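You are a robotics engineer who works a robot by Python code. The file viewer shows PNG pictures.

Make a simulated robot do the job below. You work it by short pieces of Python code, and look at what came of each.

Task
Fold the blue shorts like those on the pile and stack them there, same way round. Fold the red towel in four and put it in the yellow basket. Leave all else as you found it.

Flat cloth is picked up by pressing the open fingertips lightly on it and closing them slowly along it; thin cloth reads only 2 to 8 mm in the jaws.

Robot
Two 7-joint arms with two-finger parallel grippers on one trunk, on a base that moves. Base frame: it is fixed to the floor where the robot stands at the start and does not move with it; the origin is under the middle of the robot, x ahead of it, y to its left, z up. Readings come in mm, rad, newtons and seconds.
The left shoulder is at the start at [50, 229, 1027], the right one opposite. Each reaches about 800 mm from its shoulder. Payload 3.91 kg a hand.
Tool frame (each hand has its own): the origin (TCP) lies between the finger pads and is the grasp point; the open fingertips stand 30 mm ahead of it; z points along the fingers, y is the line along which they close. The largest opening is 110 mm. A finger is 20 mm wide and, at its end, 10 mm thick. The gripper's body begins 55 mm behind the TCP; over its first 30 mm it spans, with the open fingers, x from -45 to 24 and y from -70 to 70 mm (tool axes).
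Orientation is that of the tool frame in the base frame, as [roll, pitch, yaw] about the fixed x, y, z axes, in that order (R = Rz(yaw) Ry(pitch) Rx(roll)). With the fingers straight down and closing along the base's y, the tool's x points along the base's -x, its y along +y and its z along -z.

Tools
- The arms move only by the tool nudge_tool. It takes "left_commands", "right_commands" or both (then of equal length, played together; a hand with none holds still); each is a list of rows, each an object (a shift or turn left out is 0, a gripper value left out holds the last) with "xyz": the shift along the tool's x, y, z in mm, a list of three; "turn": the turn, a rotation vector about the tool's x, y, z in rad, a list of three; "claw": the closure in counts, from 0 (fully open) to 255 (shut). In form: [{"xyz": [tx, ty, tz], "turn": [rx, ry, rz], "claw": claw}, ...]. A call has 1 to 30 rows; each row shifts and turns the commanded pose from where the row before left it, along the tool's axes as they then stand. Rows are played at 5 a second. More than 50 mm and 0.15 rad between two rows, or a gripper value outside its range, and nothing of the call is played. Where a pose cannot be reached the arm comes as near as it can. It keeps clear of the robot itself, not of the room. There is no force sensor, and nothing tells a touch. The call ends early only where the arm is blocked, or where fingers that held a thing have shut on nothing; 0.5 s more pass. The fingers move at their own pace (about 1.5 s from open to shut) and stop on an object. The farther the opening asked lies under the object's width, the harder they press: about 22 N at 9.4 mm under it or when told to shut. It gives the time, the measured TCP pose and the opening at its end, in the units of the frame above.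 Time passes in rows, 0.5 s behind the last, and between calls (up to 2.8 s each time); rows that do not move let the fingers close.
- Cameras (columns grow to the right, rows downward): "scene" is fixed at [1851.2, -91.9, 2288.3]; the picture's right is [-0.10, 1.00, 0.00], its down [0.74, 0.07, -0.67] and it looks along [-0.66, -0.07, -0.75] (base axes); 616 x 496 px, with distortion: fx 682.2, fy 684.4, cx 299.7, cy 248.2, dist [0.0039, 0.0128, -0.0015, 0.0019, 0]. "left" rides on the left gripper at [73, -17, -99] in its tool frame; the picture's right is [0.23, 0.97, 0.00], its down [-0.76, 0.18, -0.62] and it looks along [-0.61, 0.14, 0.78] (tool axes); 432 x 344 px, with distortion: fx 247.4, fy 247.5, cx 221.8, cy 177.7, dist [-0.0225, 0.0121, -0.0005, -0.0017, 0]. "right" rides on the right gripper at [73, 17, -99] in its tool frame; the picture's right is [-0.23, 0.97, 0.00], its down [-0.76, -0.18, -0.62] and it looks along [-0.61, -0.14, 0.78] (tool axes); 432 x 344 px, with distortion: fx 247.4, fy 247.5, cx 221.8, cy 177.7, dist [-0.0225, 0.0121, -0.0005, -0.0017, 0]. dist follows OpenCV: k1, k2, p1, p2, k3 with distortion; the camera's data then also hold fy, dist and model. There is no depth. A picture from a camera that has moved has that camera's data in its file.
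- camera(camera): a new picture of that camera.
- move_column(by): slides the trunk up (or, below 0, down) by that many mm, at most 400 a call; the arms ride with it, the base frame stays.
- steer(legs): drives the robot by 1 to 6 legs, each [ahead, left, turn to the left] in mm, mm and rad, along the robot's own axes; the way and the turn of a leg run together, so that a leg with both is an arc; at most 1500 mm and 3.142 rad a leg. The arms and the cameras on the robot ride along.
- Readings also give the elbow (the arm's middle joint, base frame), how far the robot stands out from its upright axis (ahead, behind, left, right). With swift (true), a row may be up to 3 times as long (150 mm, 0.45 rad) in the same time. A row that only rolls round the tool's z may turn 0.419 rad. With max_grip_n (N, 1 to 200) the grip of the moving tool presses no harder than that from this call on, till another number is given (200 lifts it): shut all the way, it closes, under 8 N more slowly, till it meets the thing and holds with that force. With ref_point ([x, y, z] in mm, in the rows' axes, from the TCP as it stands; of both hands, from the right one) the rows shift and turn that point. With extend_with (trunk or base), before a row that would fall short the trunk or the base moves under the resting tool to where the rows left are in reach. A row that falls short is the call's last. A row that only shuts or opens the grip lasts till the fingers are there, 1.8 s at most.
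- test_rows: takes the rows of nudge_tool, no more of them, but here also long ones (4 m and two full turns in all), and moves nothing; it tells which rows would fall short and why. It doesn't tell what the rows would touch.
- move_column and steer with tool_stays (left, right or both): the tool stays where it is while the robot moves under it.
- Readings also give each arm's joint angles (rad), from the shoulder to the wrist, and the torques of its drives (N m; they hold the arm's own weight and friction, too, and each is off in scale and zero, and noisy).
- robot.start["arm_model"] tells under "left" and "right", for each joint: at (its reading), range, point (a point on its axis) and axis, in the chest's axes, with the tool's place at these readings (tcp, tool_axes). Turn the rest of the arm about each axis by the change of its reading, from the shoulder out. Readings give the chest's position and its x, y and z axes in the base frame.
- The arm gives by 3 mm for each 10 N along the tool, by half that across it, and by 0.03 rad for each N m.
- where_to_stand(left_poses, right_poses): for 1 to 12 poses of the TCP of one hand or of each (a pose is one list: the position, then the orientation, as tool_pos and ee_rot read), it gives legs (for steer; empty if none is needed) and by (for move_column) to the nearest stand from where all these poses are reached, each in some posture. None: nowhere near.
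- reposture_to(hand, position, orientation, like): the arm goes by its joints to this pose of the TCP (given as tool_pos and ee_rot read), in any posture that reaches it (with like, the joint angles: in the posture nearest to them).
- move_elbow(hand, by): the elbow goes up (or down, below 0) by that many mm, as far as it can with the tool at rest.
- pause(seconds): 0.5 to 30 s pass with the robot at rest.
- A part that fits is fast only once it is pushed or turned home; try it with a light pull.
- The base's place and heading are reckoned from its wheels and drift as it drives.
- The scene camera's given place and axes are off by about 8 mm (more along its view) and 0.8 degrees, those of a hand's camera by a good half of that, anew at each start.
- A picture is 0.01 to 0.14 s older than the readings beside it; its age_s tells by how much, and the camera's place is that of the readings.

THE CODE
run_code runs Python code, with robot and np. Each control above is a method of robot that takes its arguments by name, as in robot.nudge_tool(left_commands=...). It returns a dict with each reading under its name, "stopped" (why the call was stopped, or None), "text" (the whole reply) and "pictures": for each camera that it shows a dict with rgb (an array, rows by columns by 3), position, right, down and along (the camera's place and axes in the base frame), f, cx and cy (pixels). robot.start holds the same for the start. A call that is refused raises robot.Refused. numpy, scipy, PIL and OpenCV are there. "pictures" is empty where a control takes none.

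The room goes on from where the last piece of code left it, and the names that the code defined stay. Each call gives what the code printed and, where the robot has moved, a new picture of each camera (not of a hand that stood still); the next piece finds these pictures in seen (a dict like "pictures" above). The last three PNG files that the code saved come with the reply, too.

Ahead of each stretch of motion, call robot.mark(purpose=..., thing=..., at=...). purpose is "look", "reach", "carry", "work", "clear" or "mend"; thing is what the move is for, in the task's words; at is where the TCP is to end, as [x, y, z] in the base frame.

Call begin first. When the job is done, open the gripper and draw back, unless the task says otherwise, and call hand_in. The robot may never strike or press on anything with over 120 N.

Request:
begin()

```text
The code runs in /workdir/runs/start0.
time_s: 0.0
left_tool_pos: [473.2, 77.8, 968.8]
left_ee_rot: [-3.138, 0.0, -3.142]
left_finger_gap: 109.9
left_joint angles: [1.874, 0.422, -1.571, 1.527, -1.297, 1.702, -2.018]
left_joint torques: [19.7, 0.23, 5.25, -0.92, 0.16, -0.11, -0.04]
left_elbow: [328.0, 337.9, 1113.1]
right_tool_pos: [341.5, -343.3, 1019.1]
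right_ee_rot: [3.134, 0.003, 3.135]
right_finger_gap: 109.9
right_joint angles: [-0.065, 2.108, 0.386, 2.004, 2.187, -1.588, 0.572]
right_joint torques: [5.91, 7.85, 5.2, -3.25, -0.01, -0.04, -0.02]
right_elbow: [79.1, -491.0, 1190.0]
trunk travel left (down, up): [-247.0, 256.0]
robot x, y, heading: [1.7, -0.3, 0.002]
stands out: [520.0, 300.0, 400.0, 560.0]
chest position: [-0.1, 0.0, 1026.5]
chest axes: [[1.0, 0.0, 0.0], [0.0, 1.0, 0.0], [0.0, 0.0, 1.0]]
at 0 s; pictures: scene, right, left
```

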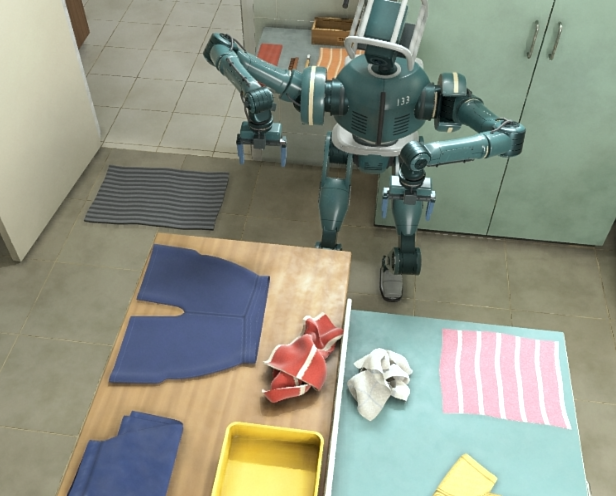

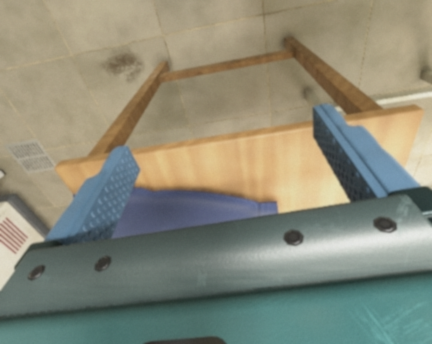

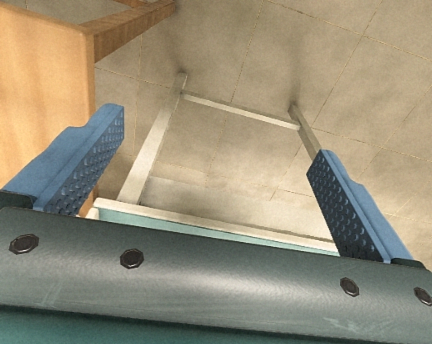

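```python
import numpy as np, cv2, json
from PIL import Image
S=robot.start
print(S.keys())
for k,v in S['pictures'].items():
    print(k,{a:(b if a!='rgb' else b.shape) for a,b in v.items()})
print(json.dumps(S['arm_model'],default=str))
print(S['text'])
im=S['pictures']['scene']['rgb']
Image.fromarray(im).resize((1848,1488),Image.LANCZOS).save('scene3.png')
Image.fromarray(im[220:496,40:380]).resize((1700,1380),Image.LANCZOS).save('crop.png')
print([m for m in dir(robot) if not m.startswith('_')])
```

```text
dict_keys(['stopped', 'text', 'time_s', 'left_tool_pos', 'left_ee_rot', 'left_finger_gap', 'left_joint angles', 'left_joint torques', 'left_elbow', 'right_tool_pos', 'right_ee_rot', 'right_finger_gap', 'right_joint angles', 'right_joint torques', 'right_elbow', 'trunk travel left (down, up)', 'robot x, y, heading', 'stands out', 'chest position', 'chest axes', 'pictures', 'arm_model'])
scene {'position': array([1851.2,  -91.9, 2288.3]), 'right': array([-0.099 ,  0.9951,  0.    ]), 'down': array([ 0.7431,  0.0739, -0.6651]), 'along': array([-0.6618, -0.0658, -0.7468]), 'f': 682.2, 'cx': 299.7, 'cy': 248.2, 'fy': 684.4, 'dist': array([ 0.0039,  0.0128, -0.0015,  0.0019,  0.    ]), 'model': 'radial', 'age_s': 0.031, 'rgb': (496, 616, 3)}
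right {'position': array([ 268.4, -325.7, 1117.6]), 'right': array([0.2333, 0.9724, 0.0065]), 'down': array([ 0.7591, -0.1863,  0.6237]), 'along': array([ 0.6077, -0.1407, -0.7816]), 'f': 247.4, 'cx': 221.8, 'cy': 177.7, 'fy': 247.5, 'dist': array([-0.0225,  0.0121, -0.0005, -0.0017,  0.    ]), 'model': 'radial', 'age_s': 0.019, 'rgb': (344, 432, 3)}
left {'position': array([ 400.3,   61.4, 1068.2]), 'right': array([-0.2276,  0.9738, -0.0035]), 'down': array([0.762 , 0.1804, 0.6221]), 'along': array([ 0.6063,  0.1389, -0.783 ]), 'f': 247.4, 'cx': 221.8, 'cy': 177.7, 'fy': 247.5, 'dist': array([-0.0225,  0.0121, -0.0005, -0.0017,  0.    ]), 'model': 'radial', 'age_s': 0.038, 'rgb': (344, 432, 3)}
{"left": {"at": [1.87431, 0.42202, -1.57149, 1.52786, -1.29626, 1.70135, -2.0169], "range": [[-1.15192, 2.96706], [-0.40143, 2.56563], [-2.56563, 2.56563], [0.03491, 2.51327], [-2.86234, 2.86234], [-2.00713, 2.00713], [-3.00197, 3.00197]], "point": [[50.0, 164.6, 0.0], [50.0, 229.0, 0.0], [131.0, 267.1, 25.4], [327.7, 337.7, 87.0], [385.9, 260.9, 105.1], [473.2, 78.5, 132.3], [473.2, 78.3, 77.3]], "axis": [[0.0, -1.0, 0.0], [-0.2989, 0.0, 0.9543], [-0.8706, -0.4095, -0.2727], [0.2986, 0.0007, -0.9544], [-0.428, 0.8939, -0.1333], [0.902, 0.4317, -0.0015], [0.0, 0.0035, 1.0]], "slides": [false, false, false, false, false, false, false], "tcp": [473.2, 77.8, -57.7], "tool_axes": [[-1.0, -0.0003, 0.0], [-0.0003, 1.0, -0.0035], [0.0, -0.0035, -1.0]]}, "right": {"at": [-0.06423, 2.10906, 0.38554, 2.00416, 2.1869, -1.58877, 0.57194], "range": [[-1.15192, 2.96706], [-0.40143, 2.56563], [-2.56563, 2.56563], [0.03491, 2.51327], [-2.86234, 2.86234], [-2.00713, 2.00713], [-3.00197, 3.00197]], "point": [[50.0, -164.6, 0.0], [50.0, -229.0, 0.0], [53.1, -308.9, 47.6], [79.1, -491.3, 163.8], [168.7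, -453.9, 177.6], [340.9, -344.6, 182.4], [341.0, -344.3, 127.4]], "axis": [[0.0, -1.0, 0.0], [-0.9979, 0.0, 0.0641], [0.0329, -0.8586, 0.5115], [-0.3243, 0.475, 0.8181], [0.8442, 0.5355, 0.0237], [0.5357, -0.8444, -0.0038], [0.0028, 0.0063, -1.0]], "slides": [false, false, false, false, false, false, false], "tcp": [341.4, -343.4, -7.6], "tool_axes": [[-1.0, 0.0066, -0.0028], [0.0066, 1.0, 0.0063], [0.0028, 0.0063, -1.0]]}}
time_s: 0.0
left_tool_pos: [473.2, 77.8, 968.8]
left_ee_rot: [-3.138, 0.0, -3.142]
left_finger_gap: 109.9
left_joint angles: [1.874, 0.422, -1.571, 1.527, -1.297, 1.702, -2.018]
left_joint torques: [19.7, 0.23, 5.25, -0.92, 0.16, -0.11, -0.04]
left_elbow: [328.0, 337.9, 1113.1]
right_tool_pos: [341.5, -343.3, 1019.1]
right_ee_rot: [3.134, 0.003, 3.135]
right_finger_gap: 109.9
right_joint angles: [-0.065, 2.108, 0.386, 2.004, 2.187, -1.588, 0.572]
right_joint torques: [5.91, 7.85, 5.2, -3.25, -0.01, -0.04, -0.02]
right_elbow: [79.1, -491.0, 1190.0]
trunk travel left (down, up): [-247.0, 256.0]
robot x, y, heading: [1.7, -0.3, 0.002]
stands out: [520.0, 300.0, 400.0, 560.0]
chest position: [-0.1, 0.0, 1026.5]
chest axes: [[1.0, 0.0, 0.0], [0.0, 1.0, 0.0], [0.0, 0.0, 1.0]]
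['Refused', 'start']
at 0 s; pictures: scene3.png, crop.png
```

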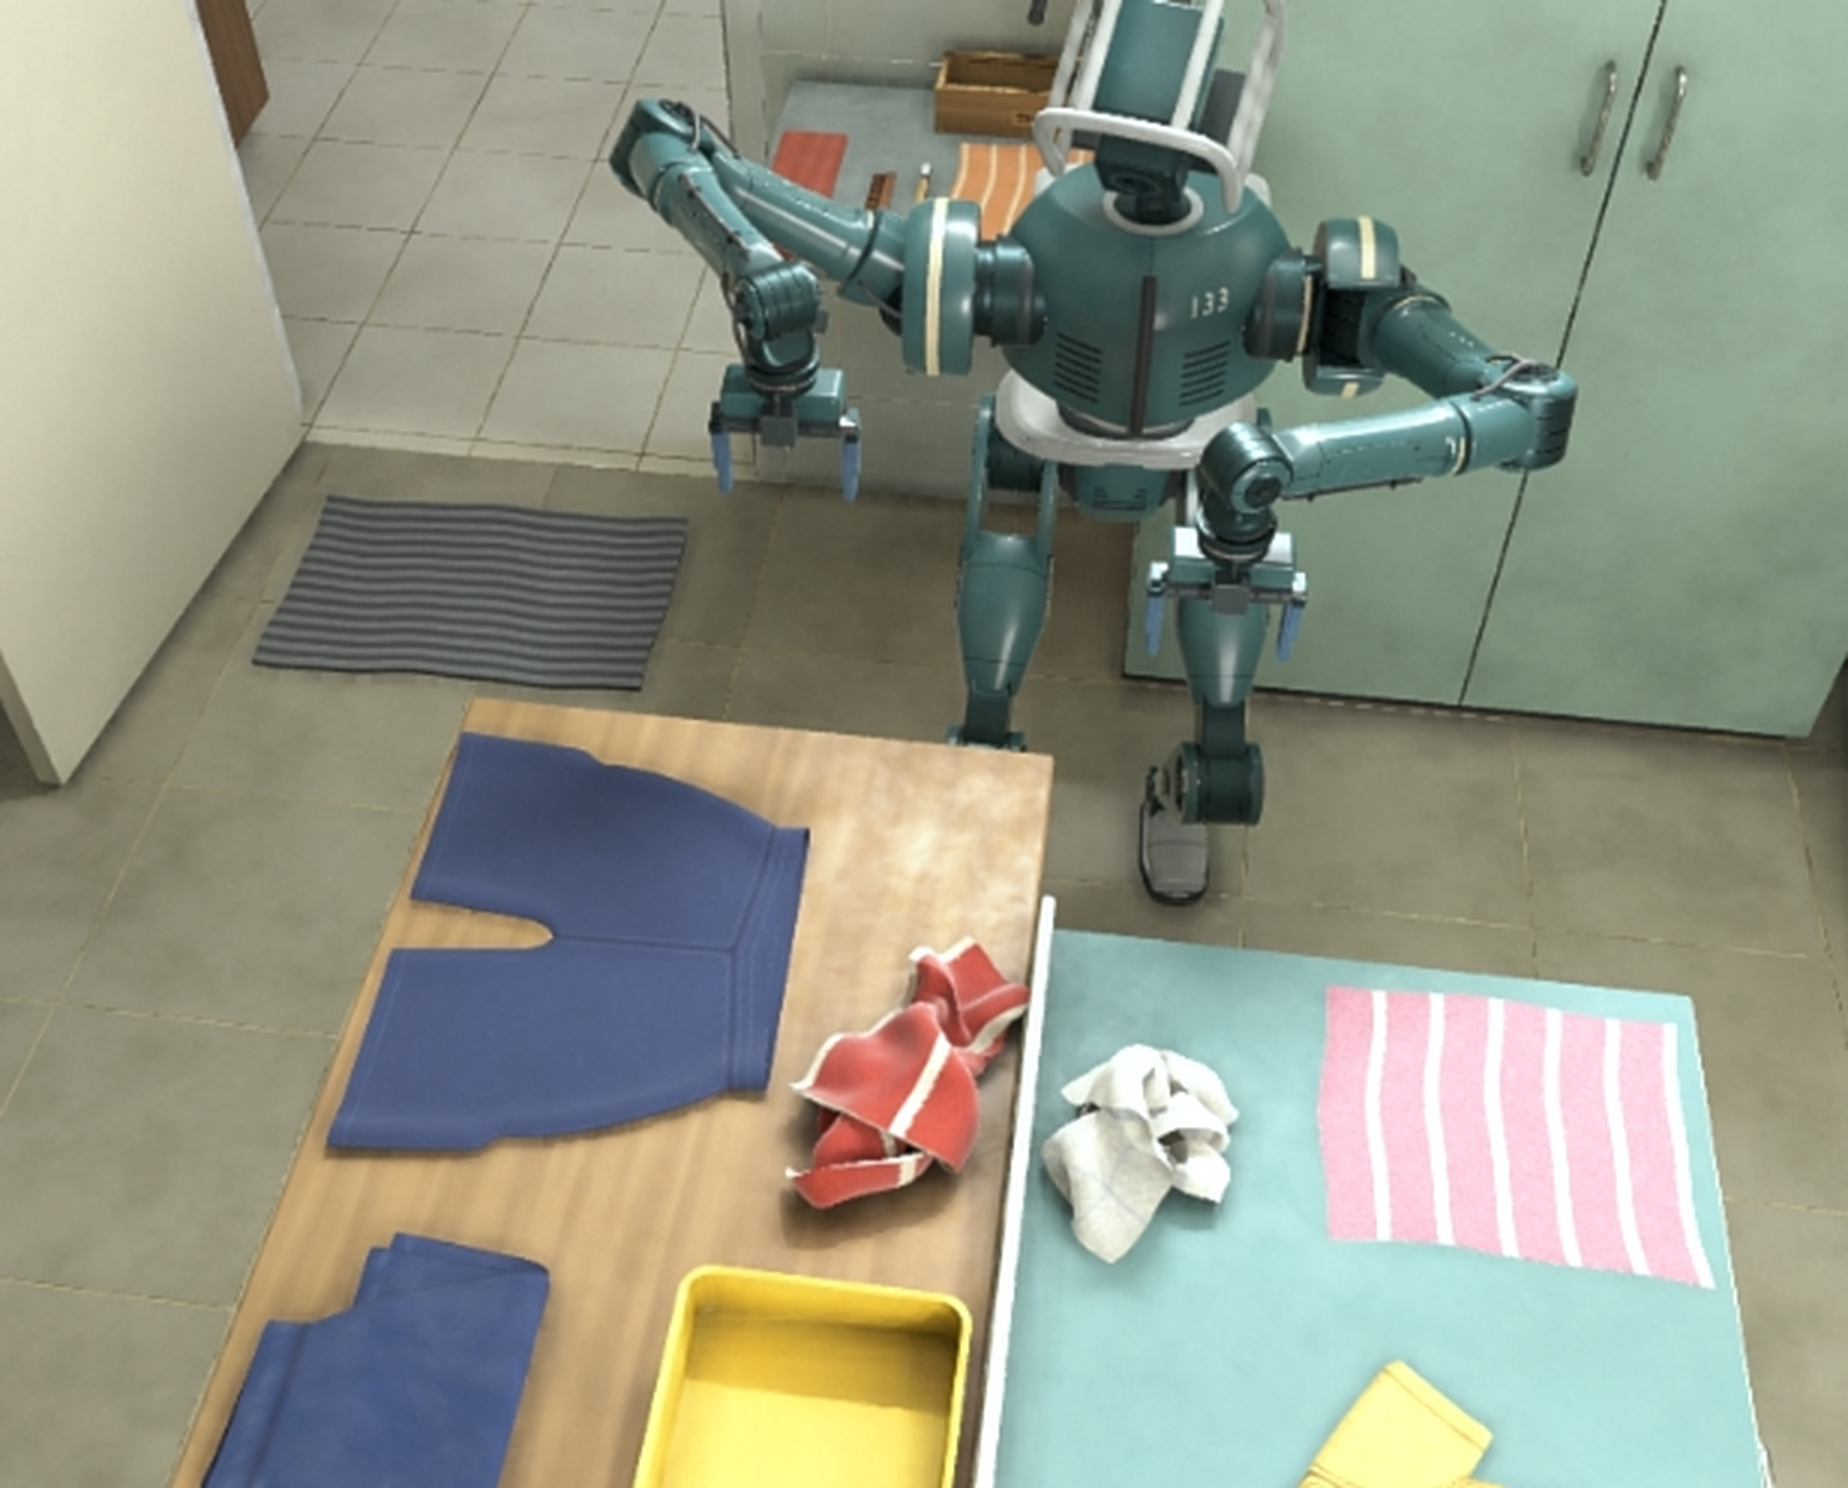

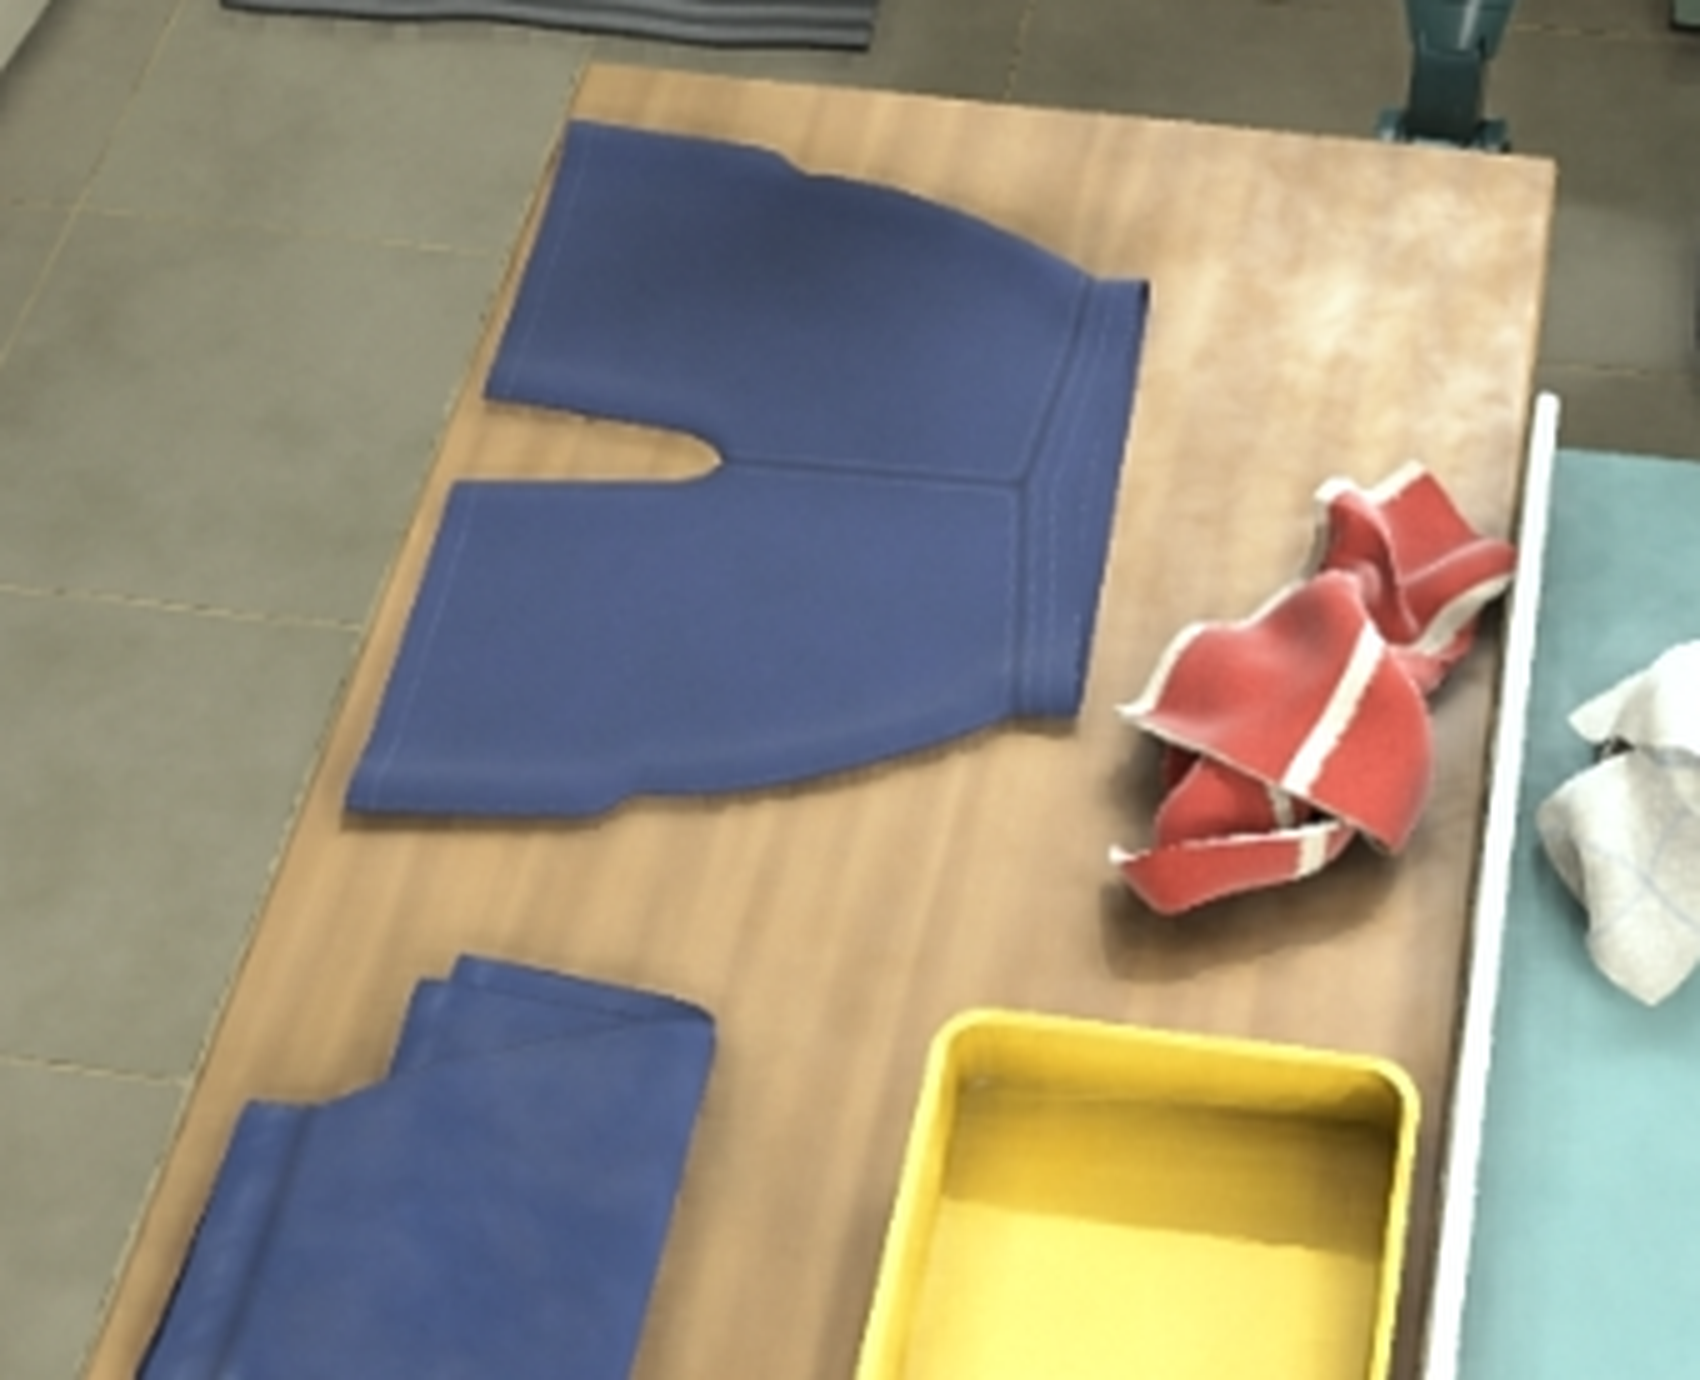

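```python
from scipy.spatial.transform import Rotation as Rot
def KD(c): return np.array([[c['f'],0,c['cx']],[0,c['fy'],c['cy']],[0,0,1.]]),np.array(c['dist'],float)
def Rc(c): return np.stack([c['right'],c['down'],c['along']],1)
def ray(c,u,v):
    K,D=KD(c); p=cv2.undistortPoints(np.array([[[u,v]]],float),K,D)[0,0]
    d=Rc(c)@np.array([p[0],p[1],1]); return np.array(c['position'],float),d/np.linalg.norm(d)
def onz(c,u,v,z):
    o,d=ray(c,u,v); return o+d*(z-o[2])/d[2]
def proj(c,P):
    P=np.atleast_2d(np.array(P,float)); K,D=KD(c)
    q=(P-c['position'])@Rc(c)
    x=q[:,0]/q[:,2]; y=q[:,1]/q[:,2]; r2=x*x+y*y
    k=1+D[0]*r2+D[1]*r2*r2
    xd=x*k+2*D[2]*x*y+D[3]*(r2+2*x*x); yd=y*k+D[2]*(r2+2*y*y)+2*D[3]*x*y
    out=np.stack([K[0,0]*xd+K[0,2],K[1,1]*yd+K[1,2]],1)
    out[(q[:,2]<=1)|(r2>2.5)]=-1000
    return out
def tri(*obs):
    A=np.zeros((3,3));b=np.zeros(3);rs=[]
    for c,u,v in obs:
        o,d=ray(c,u,v);M=np.eye(3)-np.outer(d,d);A+=M;b+=M@o;rs.append((o,M))
    p=np.linalg.solve(A,b); return p,[round(float(np.linalg.norm(M@(p-o))),1) for o,M in rs]
def top(c,z,x0,x1,y0,y1,s=1.5,grid=50,name=None):
    # picture: up = +x, left = +y (as robot sees it)
    H=int((x1-x0)*s);W=int((y1-y0)*s)
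    X=x1-(np.arange(H)+.5)/s;Y=y1-(np.arange(W)+.5)/s
    XX,YY=np.meshgrid(X,Y,indexing='ij')
    uv=proj(c,np.stack([XX.ravel(),YY.ravel(),np.full(XX.size,z)],1)).reshape(H,W,2).astype(np.float32)
    o=cv2.remap(c['rgb'],uv[...,0],uv[...,1],cv2.INTER_CUBIC)
    if grid:
        g=o.copy()
        for x in range(int(np.ceil(x0/grid))*grid,int(x1)+1,grid):
            r=int((x1-x)*s);cv2.line(g,(0,r),(W,r),(255,255,255),1)
        for y in range(int(np.ceil(y0/grid))*grid,int(y1)+1,grid):
            r=int((y1-y)*s);cv2.line(g,(r,0),(r,H),(255,255,255),1)
        o=cv2.addWeighted(o,.75,g,.25,0)
        for x in range(int(np.ceil(x0/grid))*grid,int(x1)+1,grid):
            cv2.putText(o,str(x),(2,int((x1-x)*s)-2),0,.45,(0,255,0),1,cv2.LINE_AA)
        for y in range(int(np.ceil(y0/grid))*grid,int(y1)+1,grid):
            cv2.putText(o,str(y),(int((y1-y)*s)+2,12),0,.45,(0,255,0),1,cv2.LINE_AA)
    if name: Image.fromarray(o).save(name)
    return o
def big(c,name,k=4,box=None):
    im=c['rgb']
    if box: im=im[box[1]:box[3],box[0]:box[2]]
    Image.fromarray(im).resize((im.shape[1]*k,im.shape[0]*k),Image.BICUBIC).save(name)
P0=S['pictures']
print(tri((P0['scene'],157,232.6),(P0['right'],57,163)))
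print(tri((P0['scene'],350.7,252),(P0['right'],423,106)))
print(tri((P0['scene'],350.7,252),(P0['right'],423,106),(P0['left'],93,33)))
print(tri((P0['scene'],269.5,276),(P0['right'],277,201)))
big(P0['right'],'r.png');big(P0['left'],'l.png')
```

```text
(array([ 455.30098279, -679.39010973,  739.39387513]), [3.7, 3.7])
(array([487.41990226, -66.1525953 , 756.78598089]), [8.9, 8.9])
(array([482.39455004, -67.40704964, 755.36539603]), [9.9, 9.8, 6.6])
(array([ 620.77344028, -299.34177106,  770.50368268]), [2.2, 2.2])
at 0 s; pictures: r.png, l.png
```

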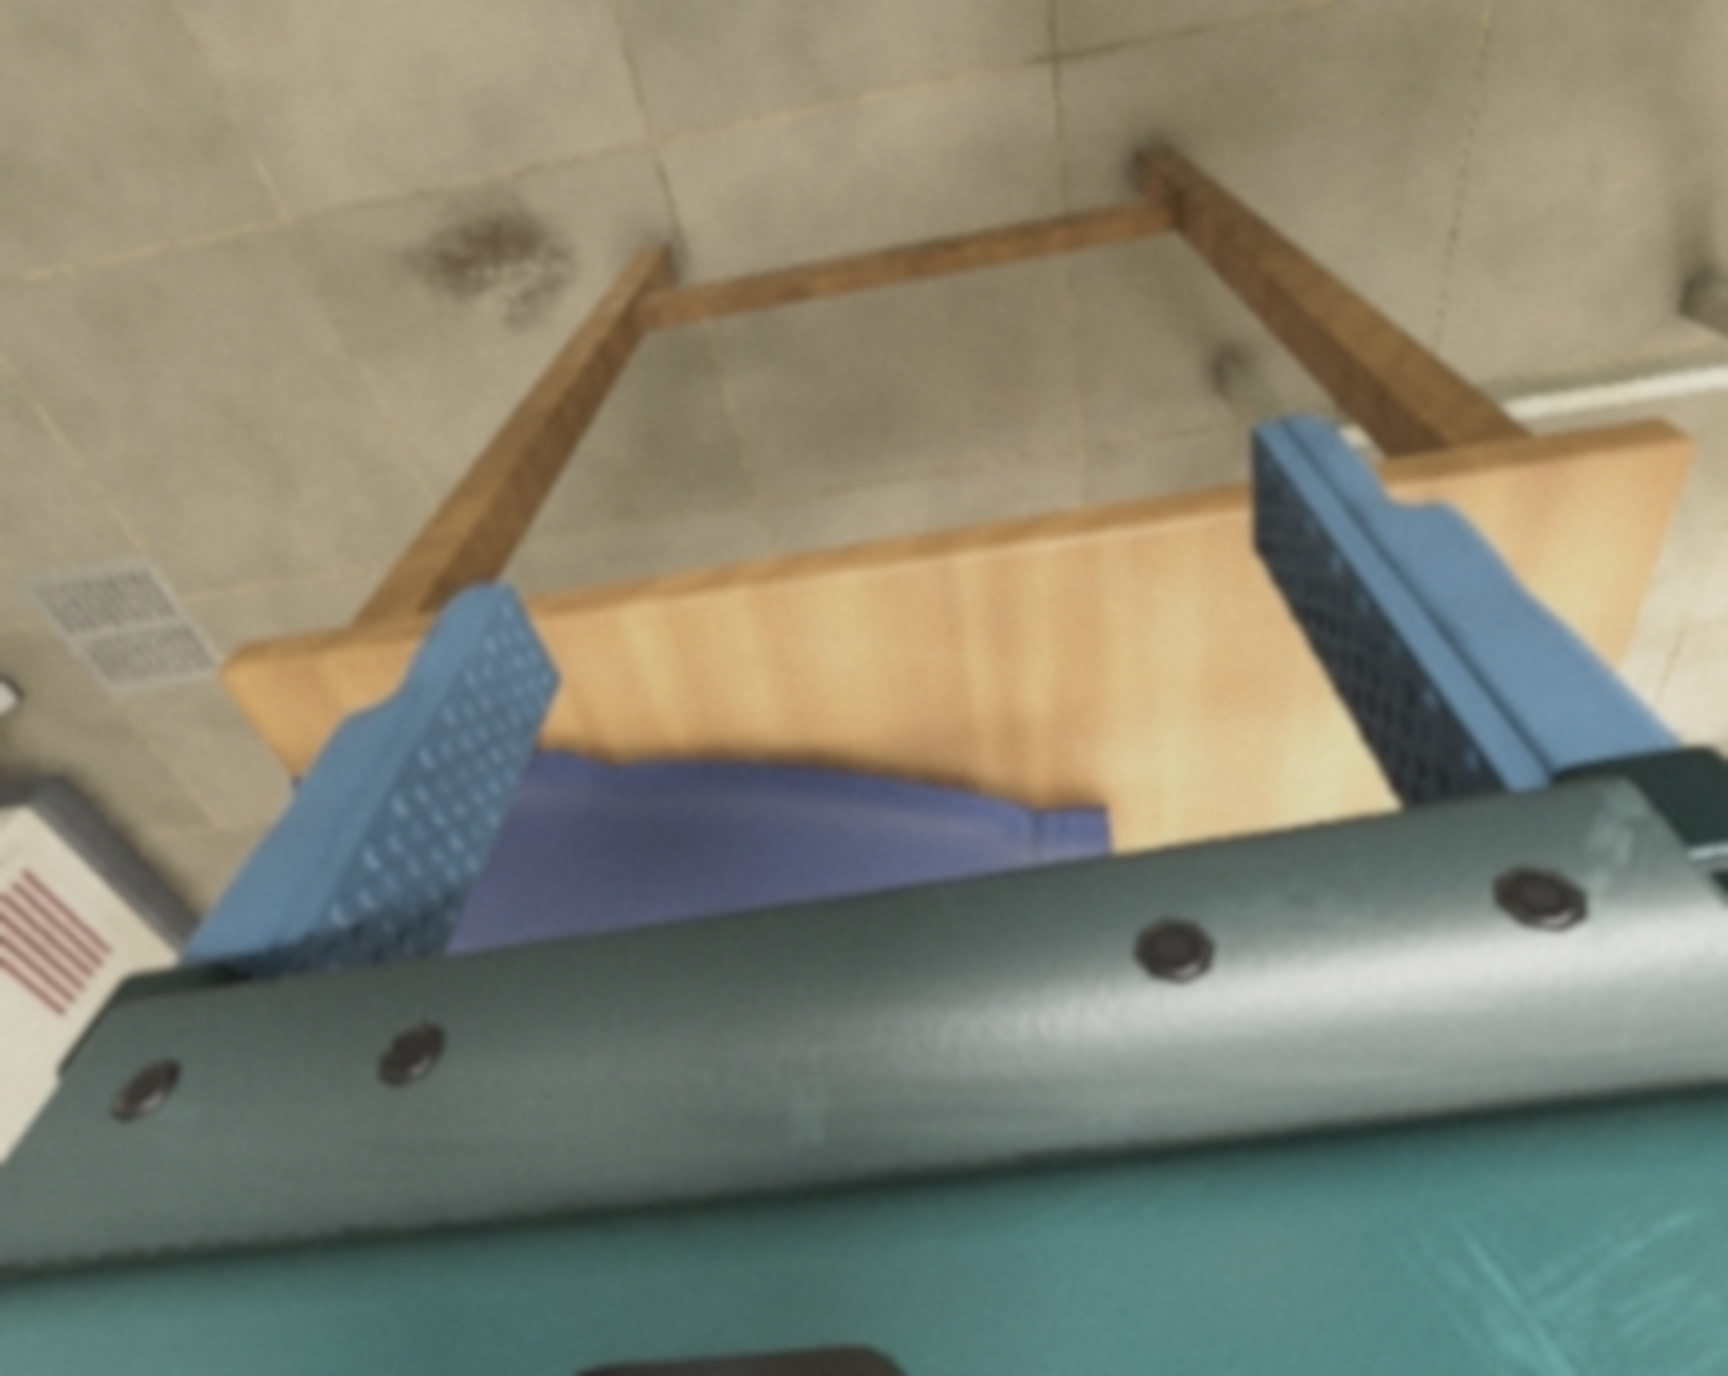

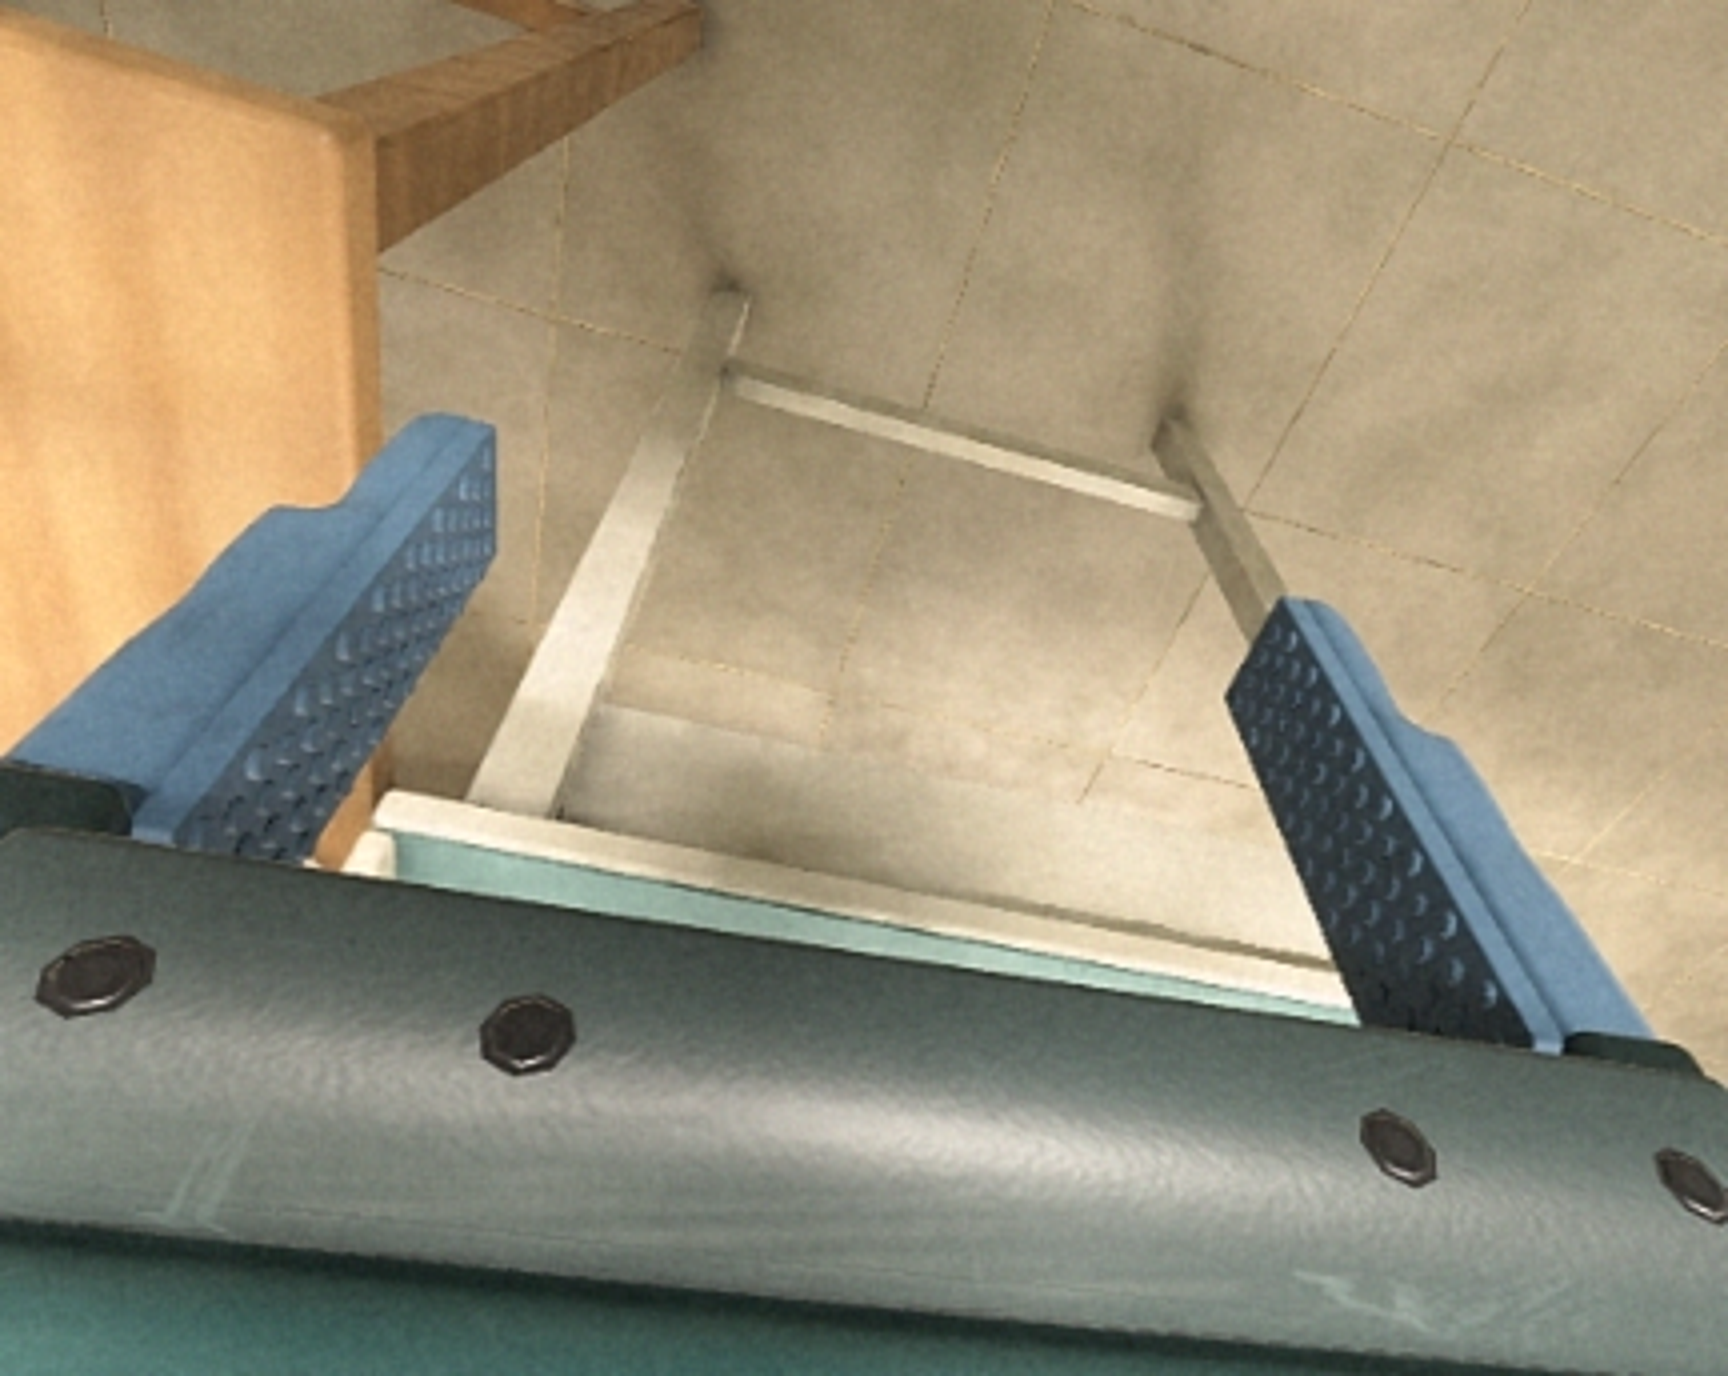

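```python
print(tri((P0['right'],423,110),(P0['left'],85,36)))
print(tri((P0['scene'],350.7,252),(P0['right'],423,110),(P0['left'],85,36)))
print(tri((P0['scene'],157,232.6),(P0['right'],55,167)))
# stack many scene pictures for less grain
def avg(cam,n=8):
    ps=[robot.camera(camera=cam)['pictures'][cam] for _ in range(n)]
    c=dict(ps[-1]); c['rgb']=np.mean([p['rgb'].astype(float) for p in ps],0).round().astype(np.uint8); return c
sc0=avg('scene')
r=robot.camera(camera='scene'); print(r['text'])
top(sc0,750,400,1350,-800,150,1.5,name='top.png')
big(sc0,'pile.png',10,(50,400,210,496))
```

```text
(array([477.90735215, -69.27118273, 776.41440616]), [2.4, 2.4])
(array([486.12956598, -70.28383358, 761.59644864]), [9.7, 9.7, 8.2])
(array([ 459.13547395, -679.27598158,  745.97380593]), [6.1, 6.1])
taken
at 0 s; pictures: top.png, pile.png
```

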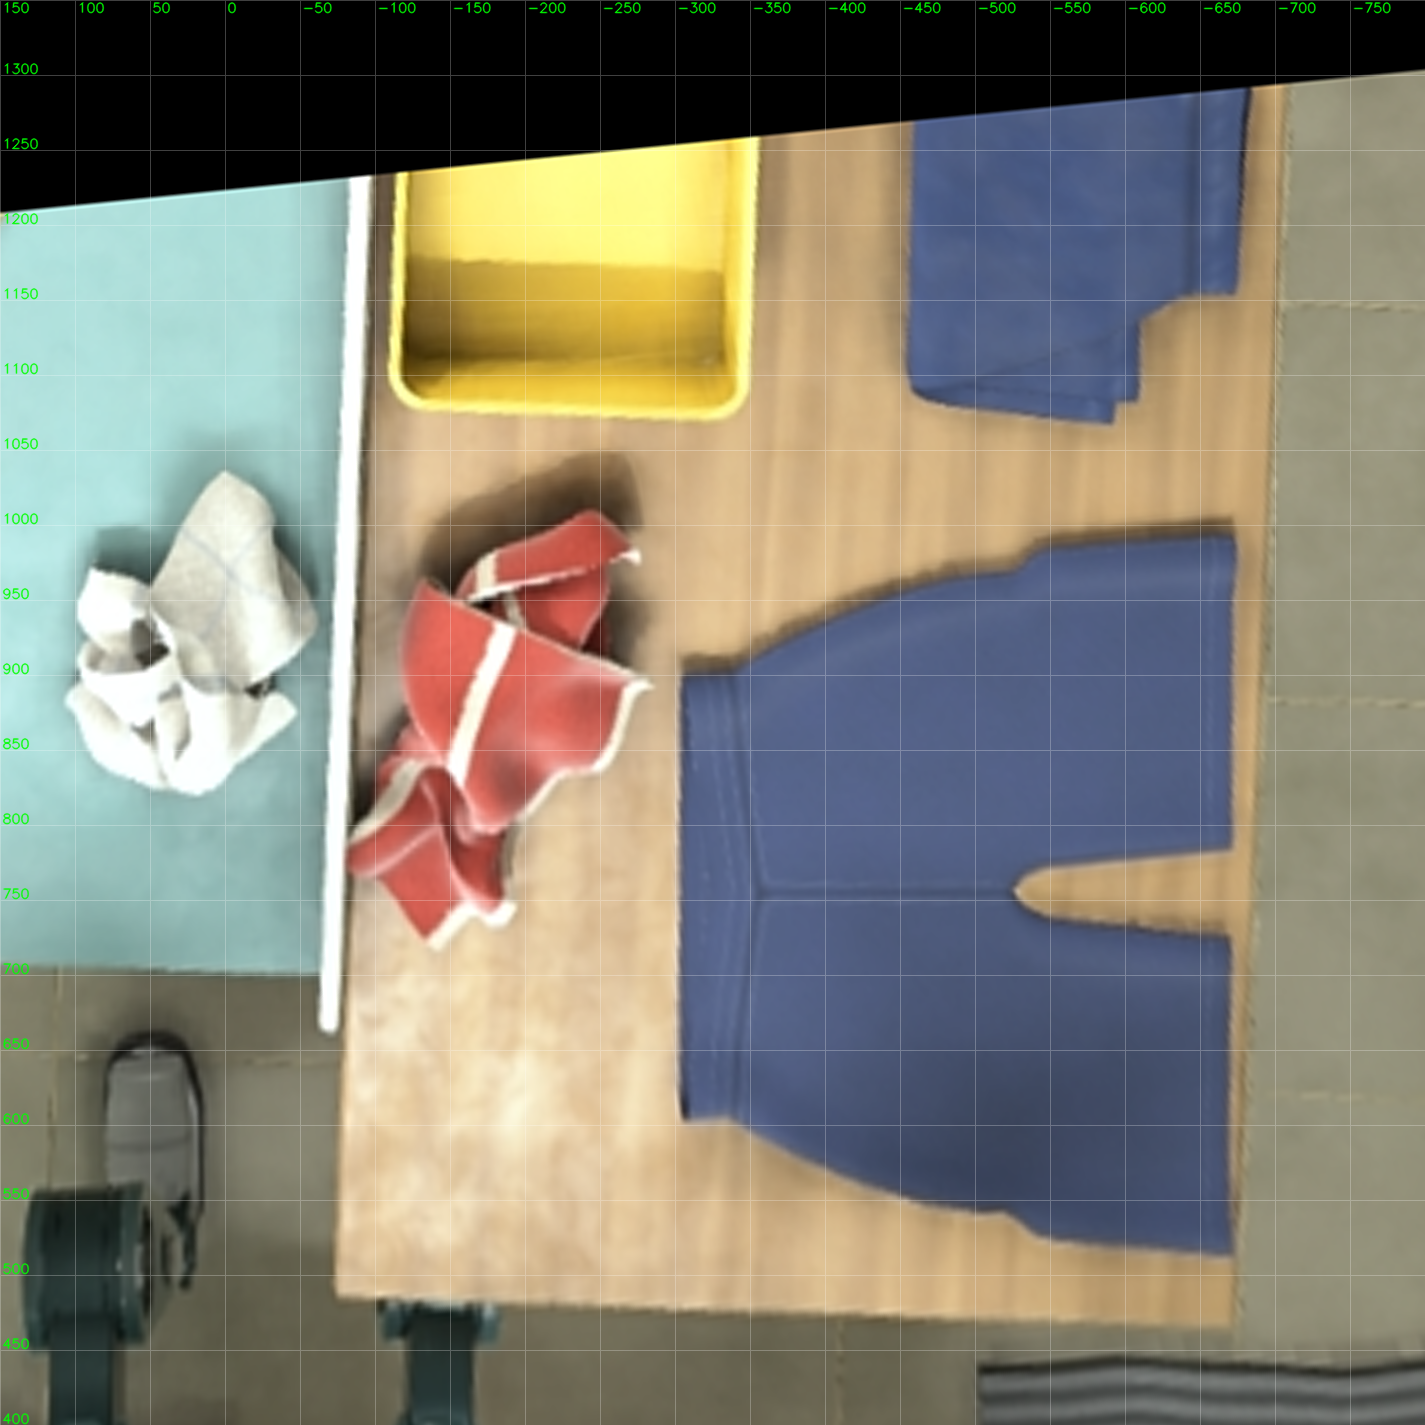

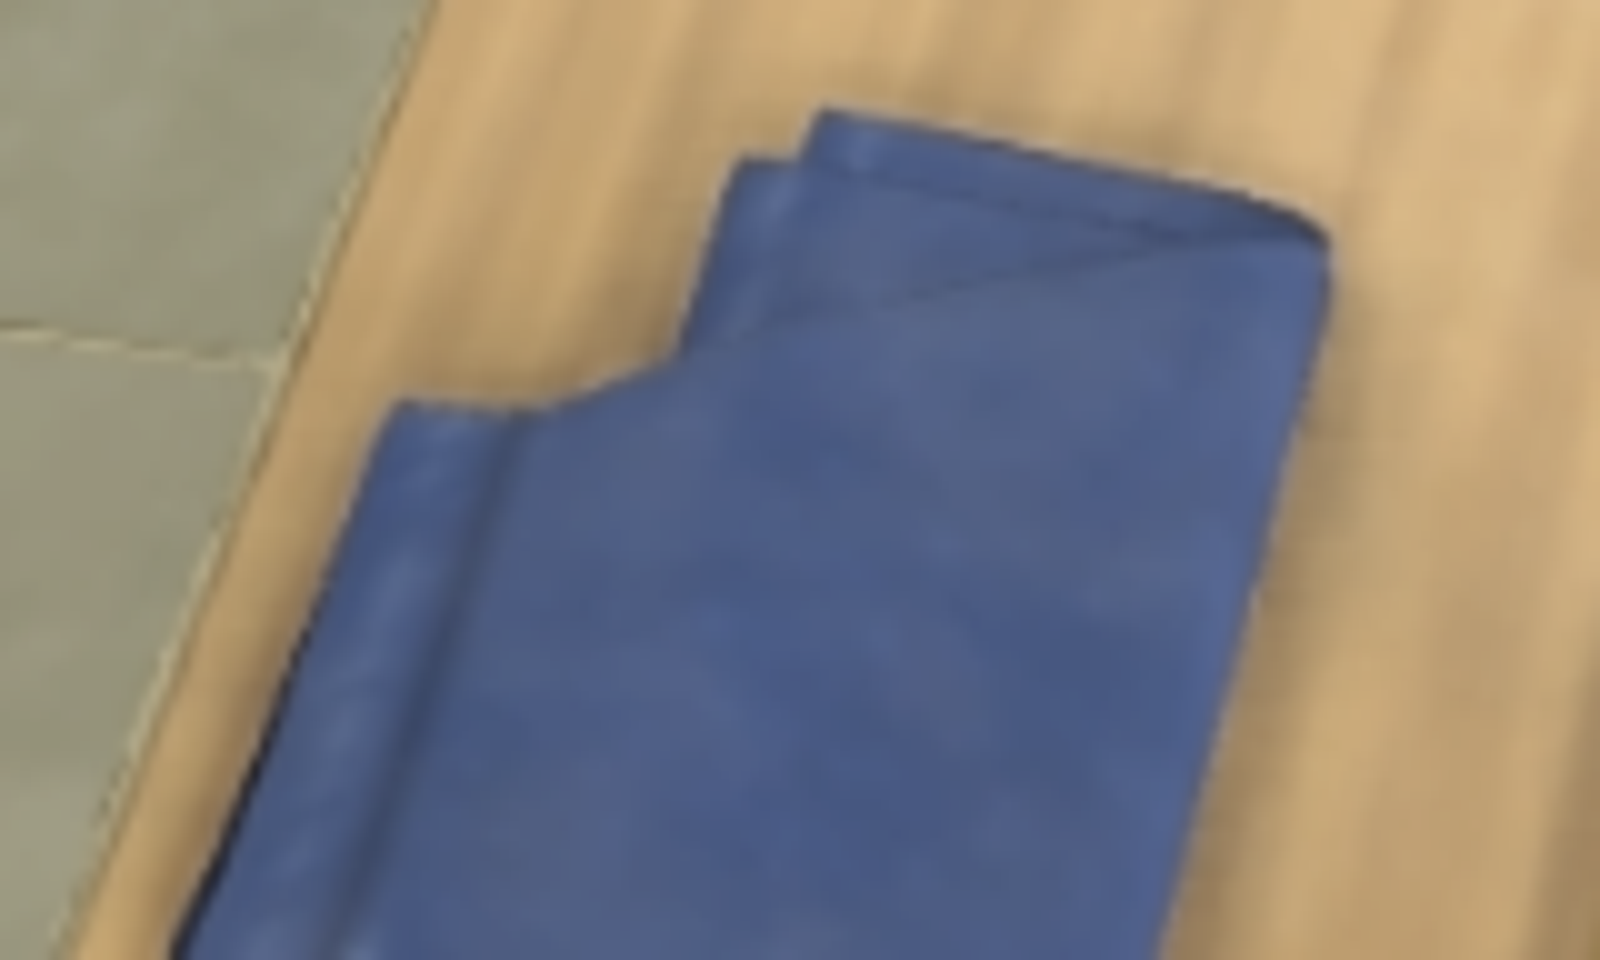

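```python
top(sc0,0,-900,1300,-1800,900,0.55,grid=100,name='floor.png')
top(P0['right'],0,-200,2000,-2200,600,0.55,grid=100,name='floor_r.png')
for uv in [(20,261),(101,142),(0,240),(391,300),(391,270),(376,225),(603,245)]:
    print(uv,onz(sc0,*uv,0).round())
for uv in [(14,195),(0,198),(45,232),(0,175),(10,145),(165,63),(290,38)]:
    print(uv,onz(P0['right'],*uv,0).round())
import inspect
for L in ([[1100,-600,800,np.pi,0,np.pi]],[[1250,-230,860,np.pi,0,np.pi]],[[990,-650,785,np.pi,0,np.pi]]):
    try: print(robot.where_to_stand(right_poses=L))
    except Exception as e: print(e)
```

```text
(20, 261) [   22. -1517.     0.]
(101, 142) [ -808. -1398.     0.]
(0, 240) [  -90. -1654.     0.]
(391, 300) [ 75. 117.   0.]
(391, 270) [-90. 116.   0.]
(376, 225) [-354.   44.    0.]
(603, 245) [-329. 1060.    0.]
(14, 195) [  967. -1793.     0.]
(0, 198) [  968. -1895.     0.]
(45, 232) [ 1316. -1843.     0.]
(0, 175) [  816. -1755.     0.]
(10, 145) [  662. -1550.     0.]
(165, 63) [ 478. -615.    0.]
(290, 38) [506. -93.   0.]
{'stopped': None, 'text': 'legs: [[825.0, -900.0, 0.0], [0.0, 0.0, 0.524]]\nby: 0.0', 'legs': [[825.0, -900.0, 0.0], [0.0, 0.0, 0.524]], 'by': 0.0, 'pictures': {}}
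{'stopped': None, 'text': 'legs: [[975.0, -825.0, 0.0], [0.0, 0.0, 1.571]]\nby: 0.0', 'legs': [[975.0, -825.0, 0.0], [0.0, 0.0, 1.571]], 'by': 0.0, 'pictures': {}}
{'stopped': None, 'text': 'legs: [[750.0, -900.0, 0.0], [0.0, 0.0, 0.262]]\nby: 0.0', 'legs': [[750.0, -900.0, 0.0], [0.0, 0.0, 0.262]], 'by': 0.0, 'pictures': {}}
at 0 s; pictures: scene, floor.png, floor_r.png
```

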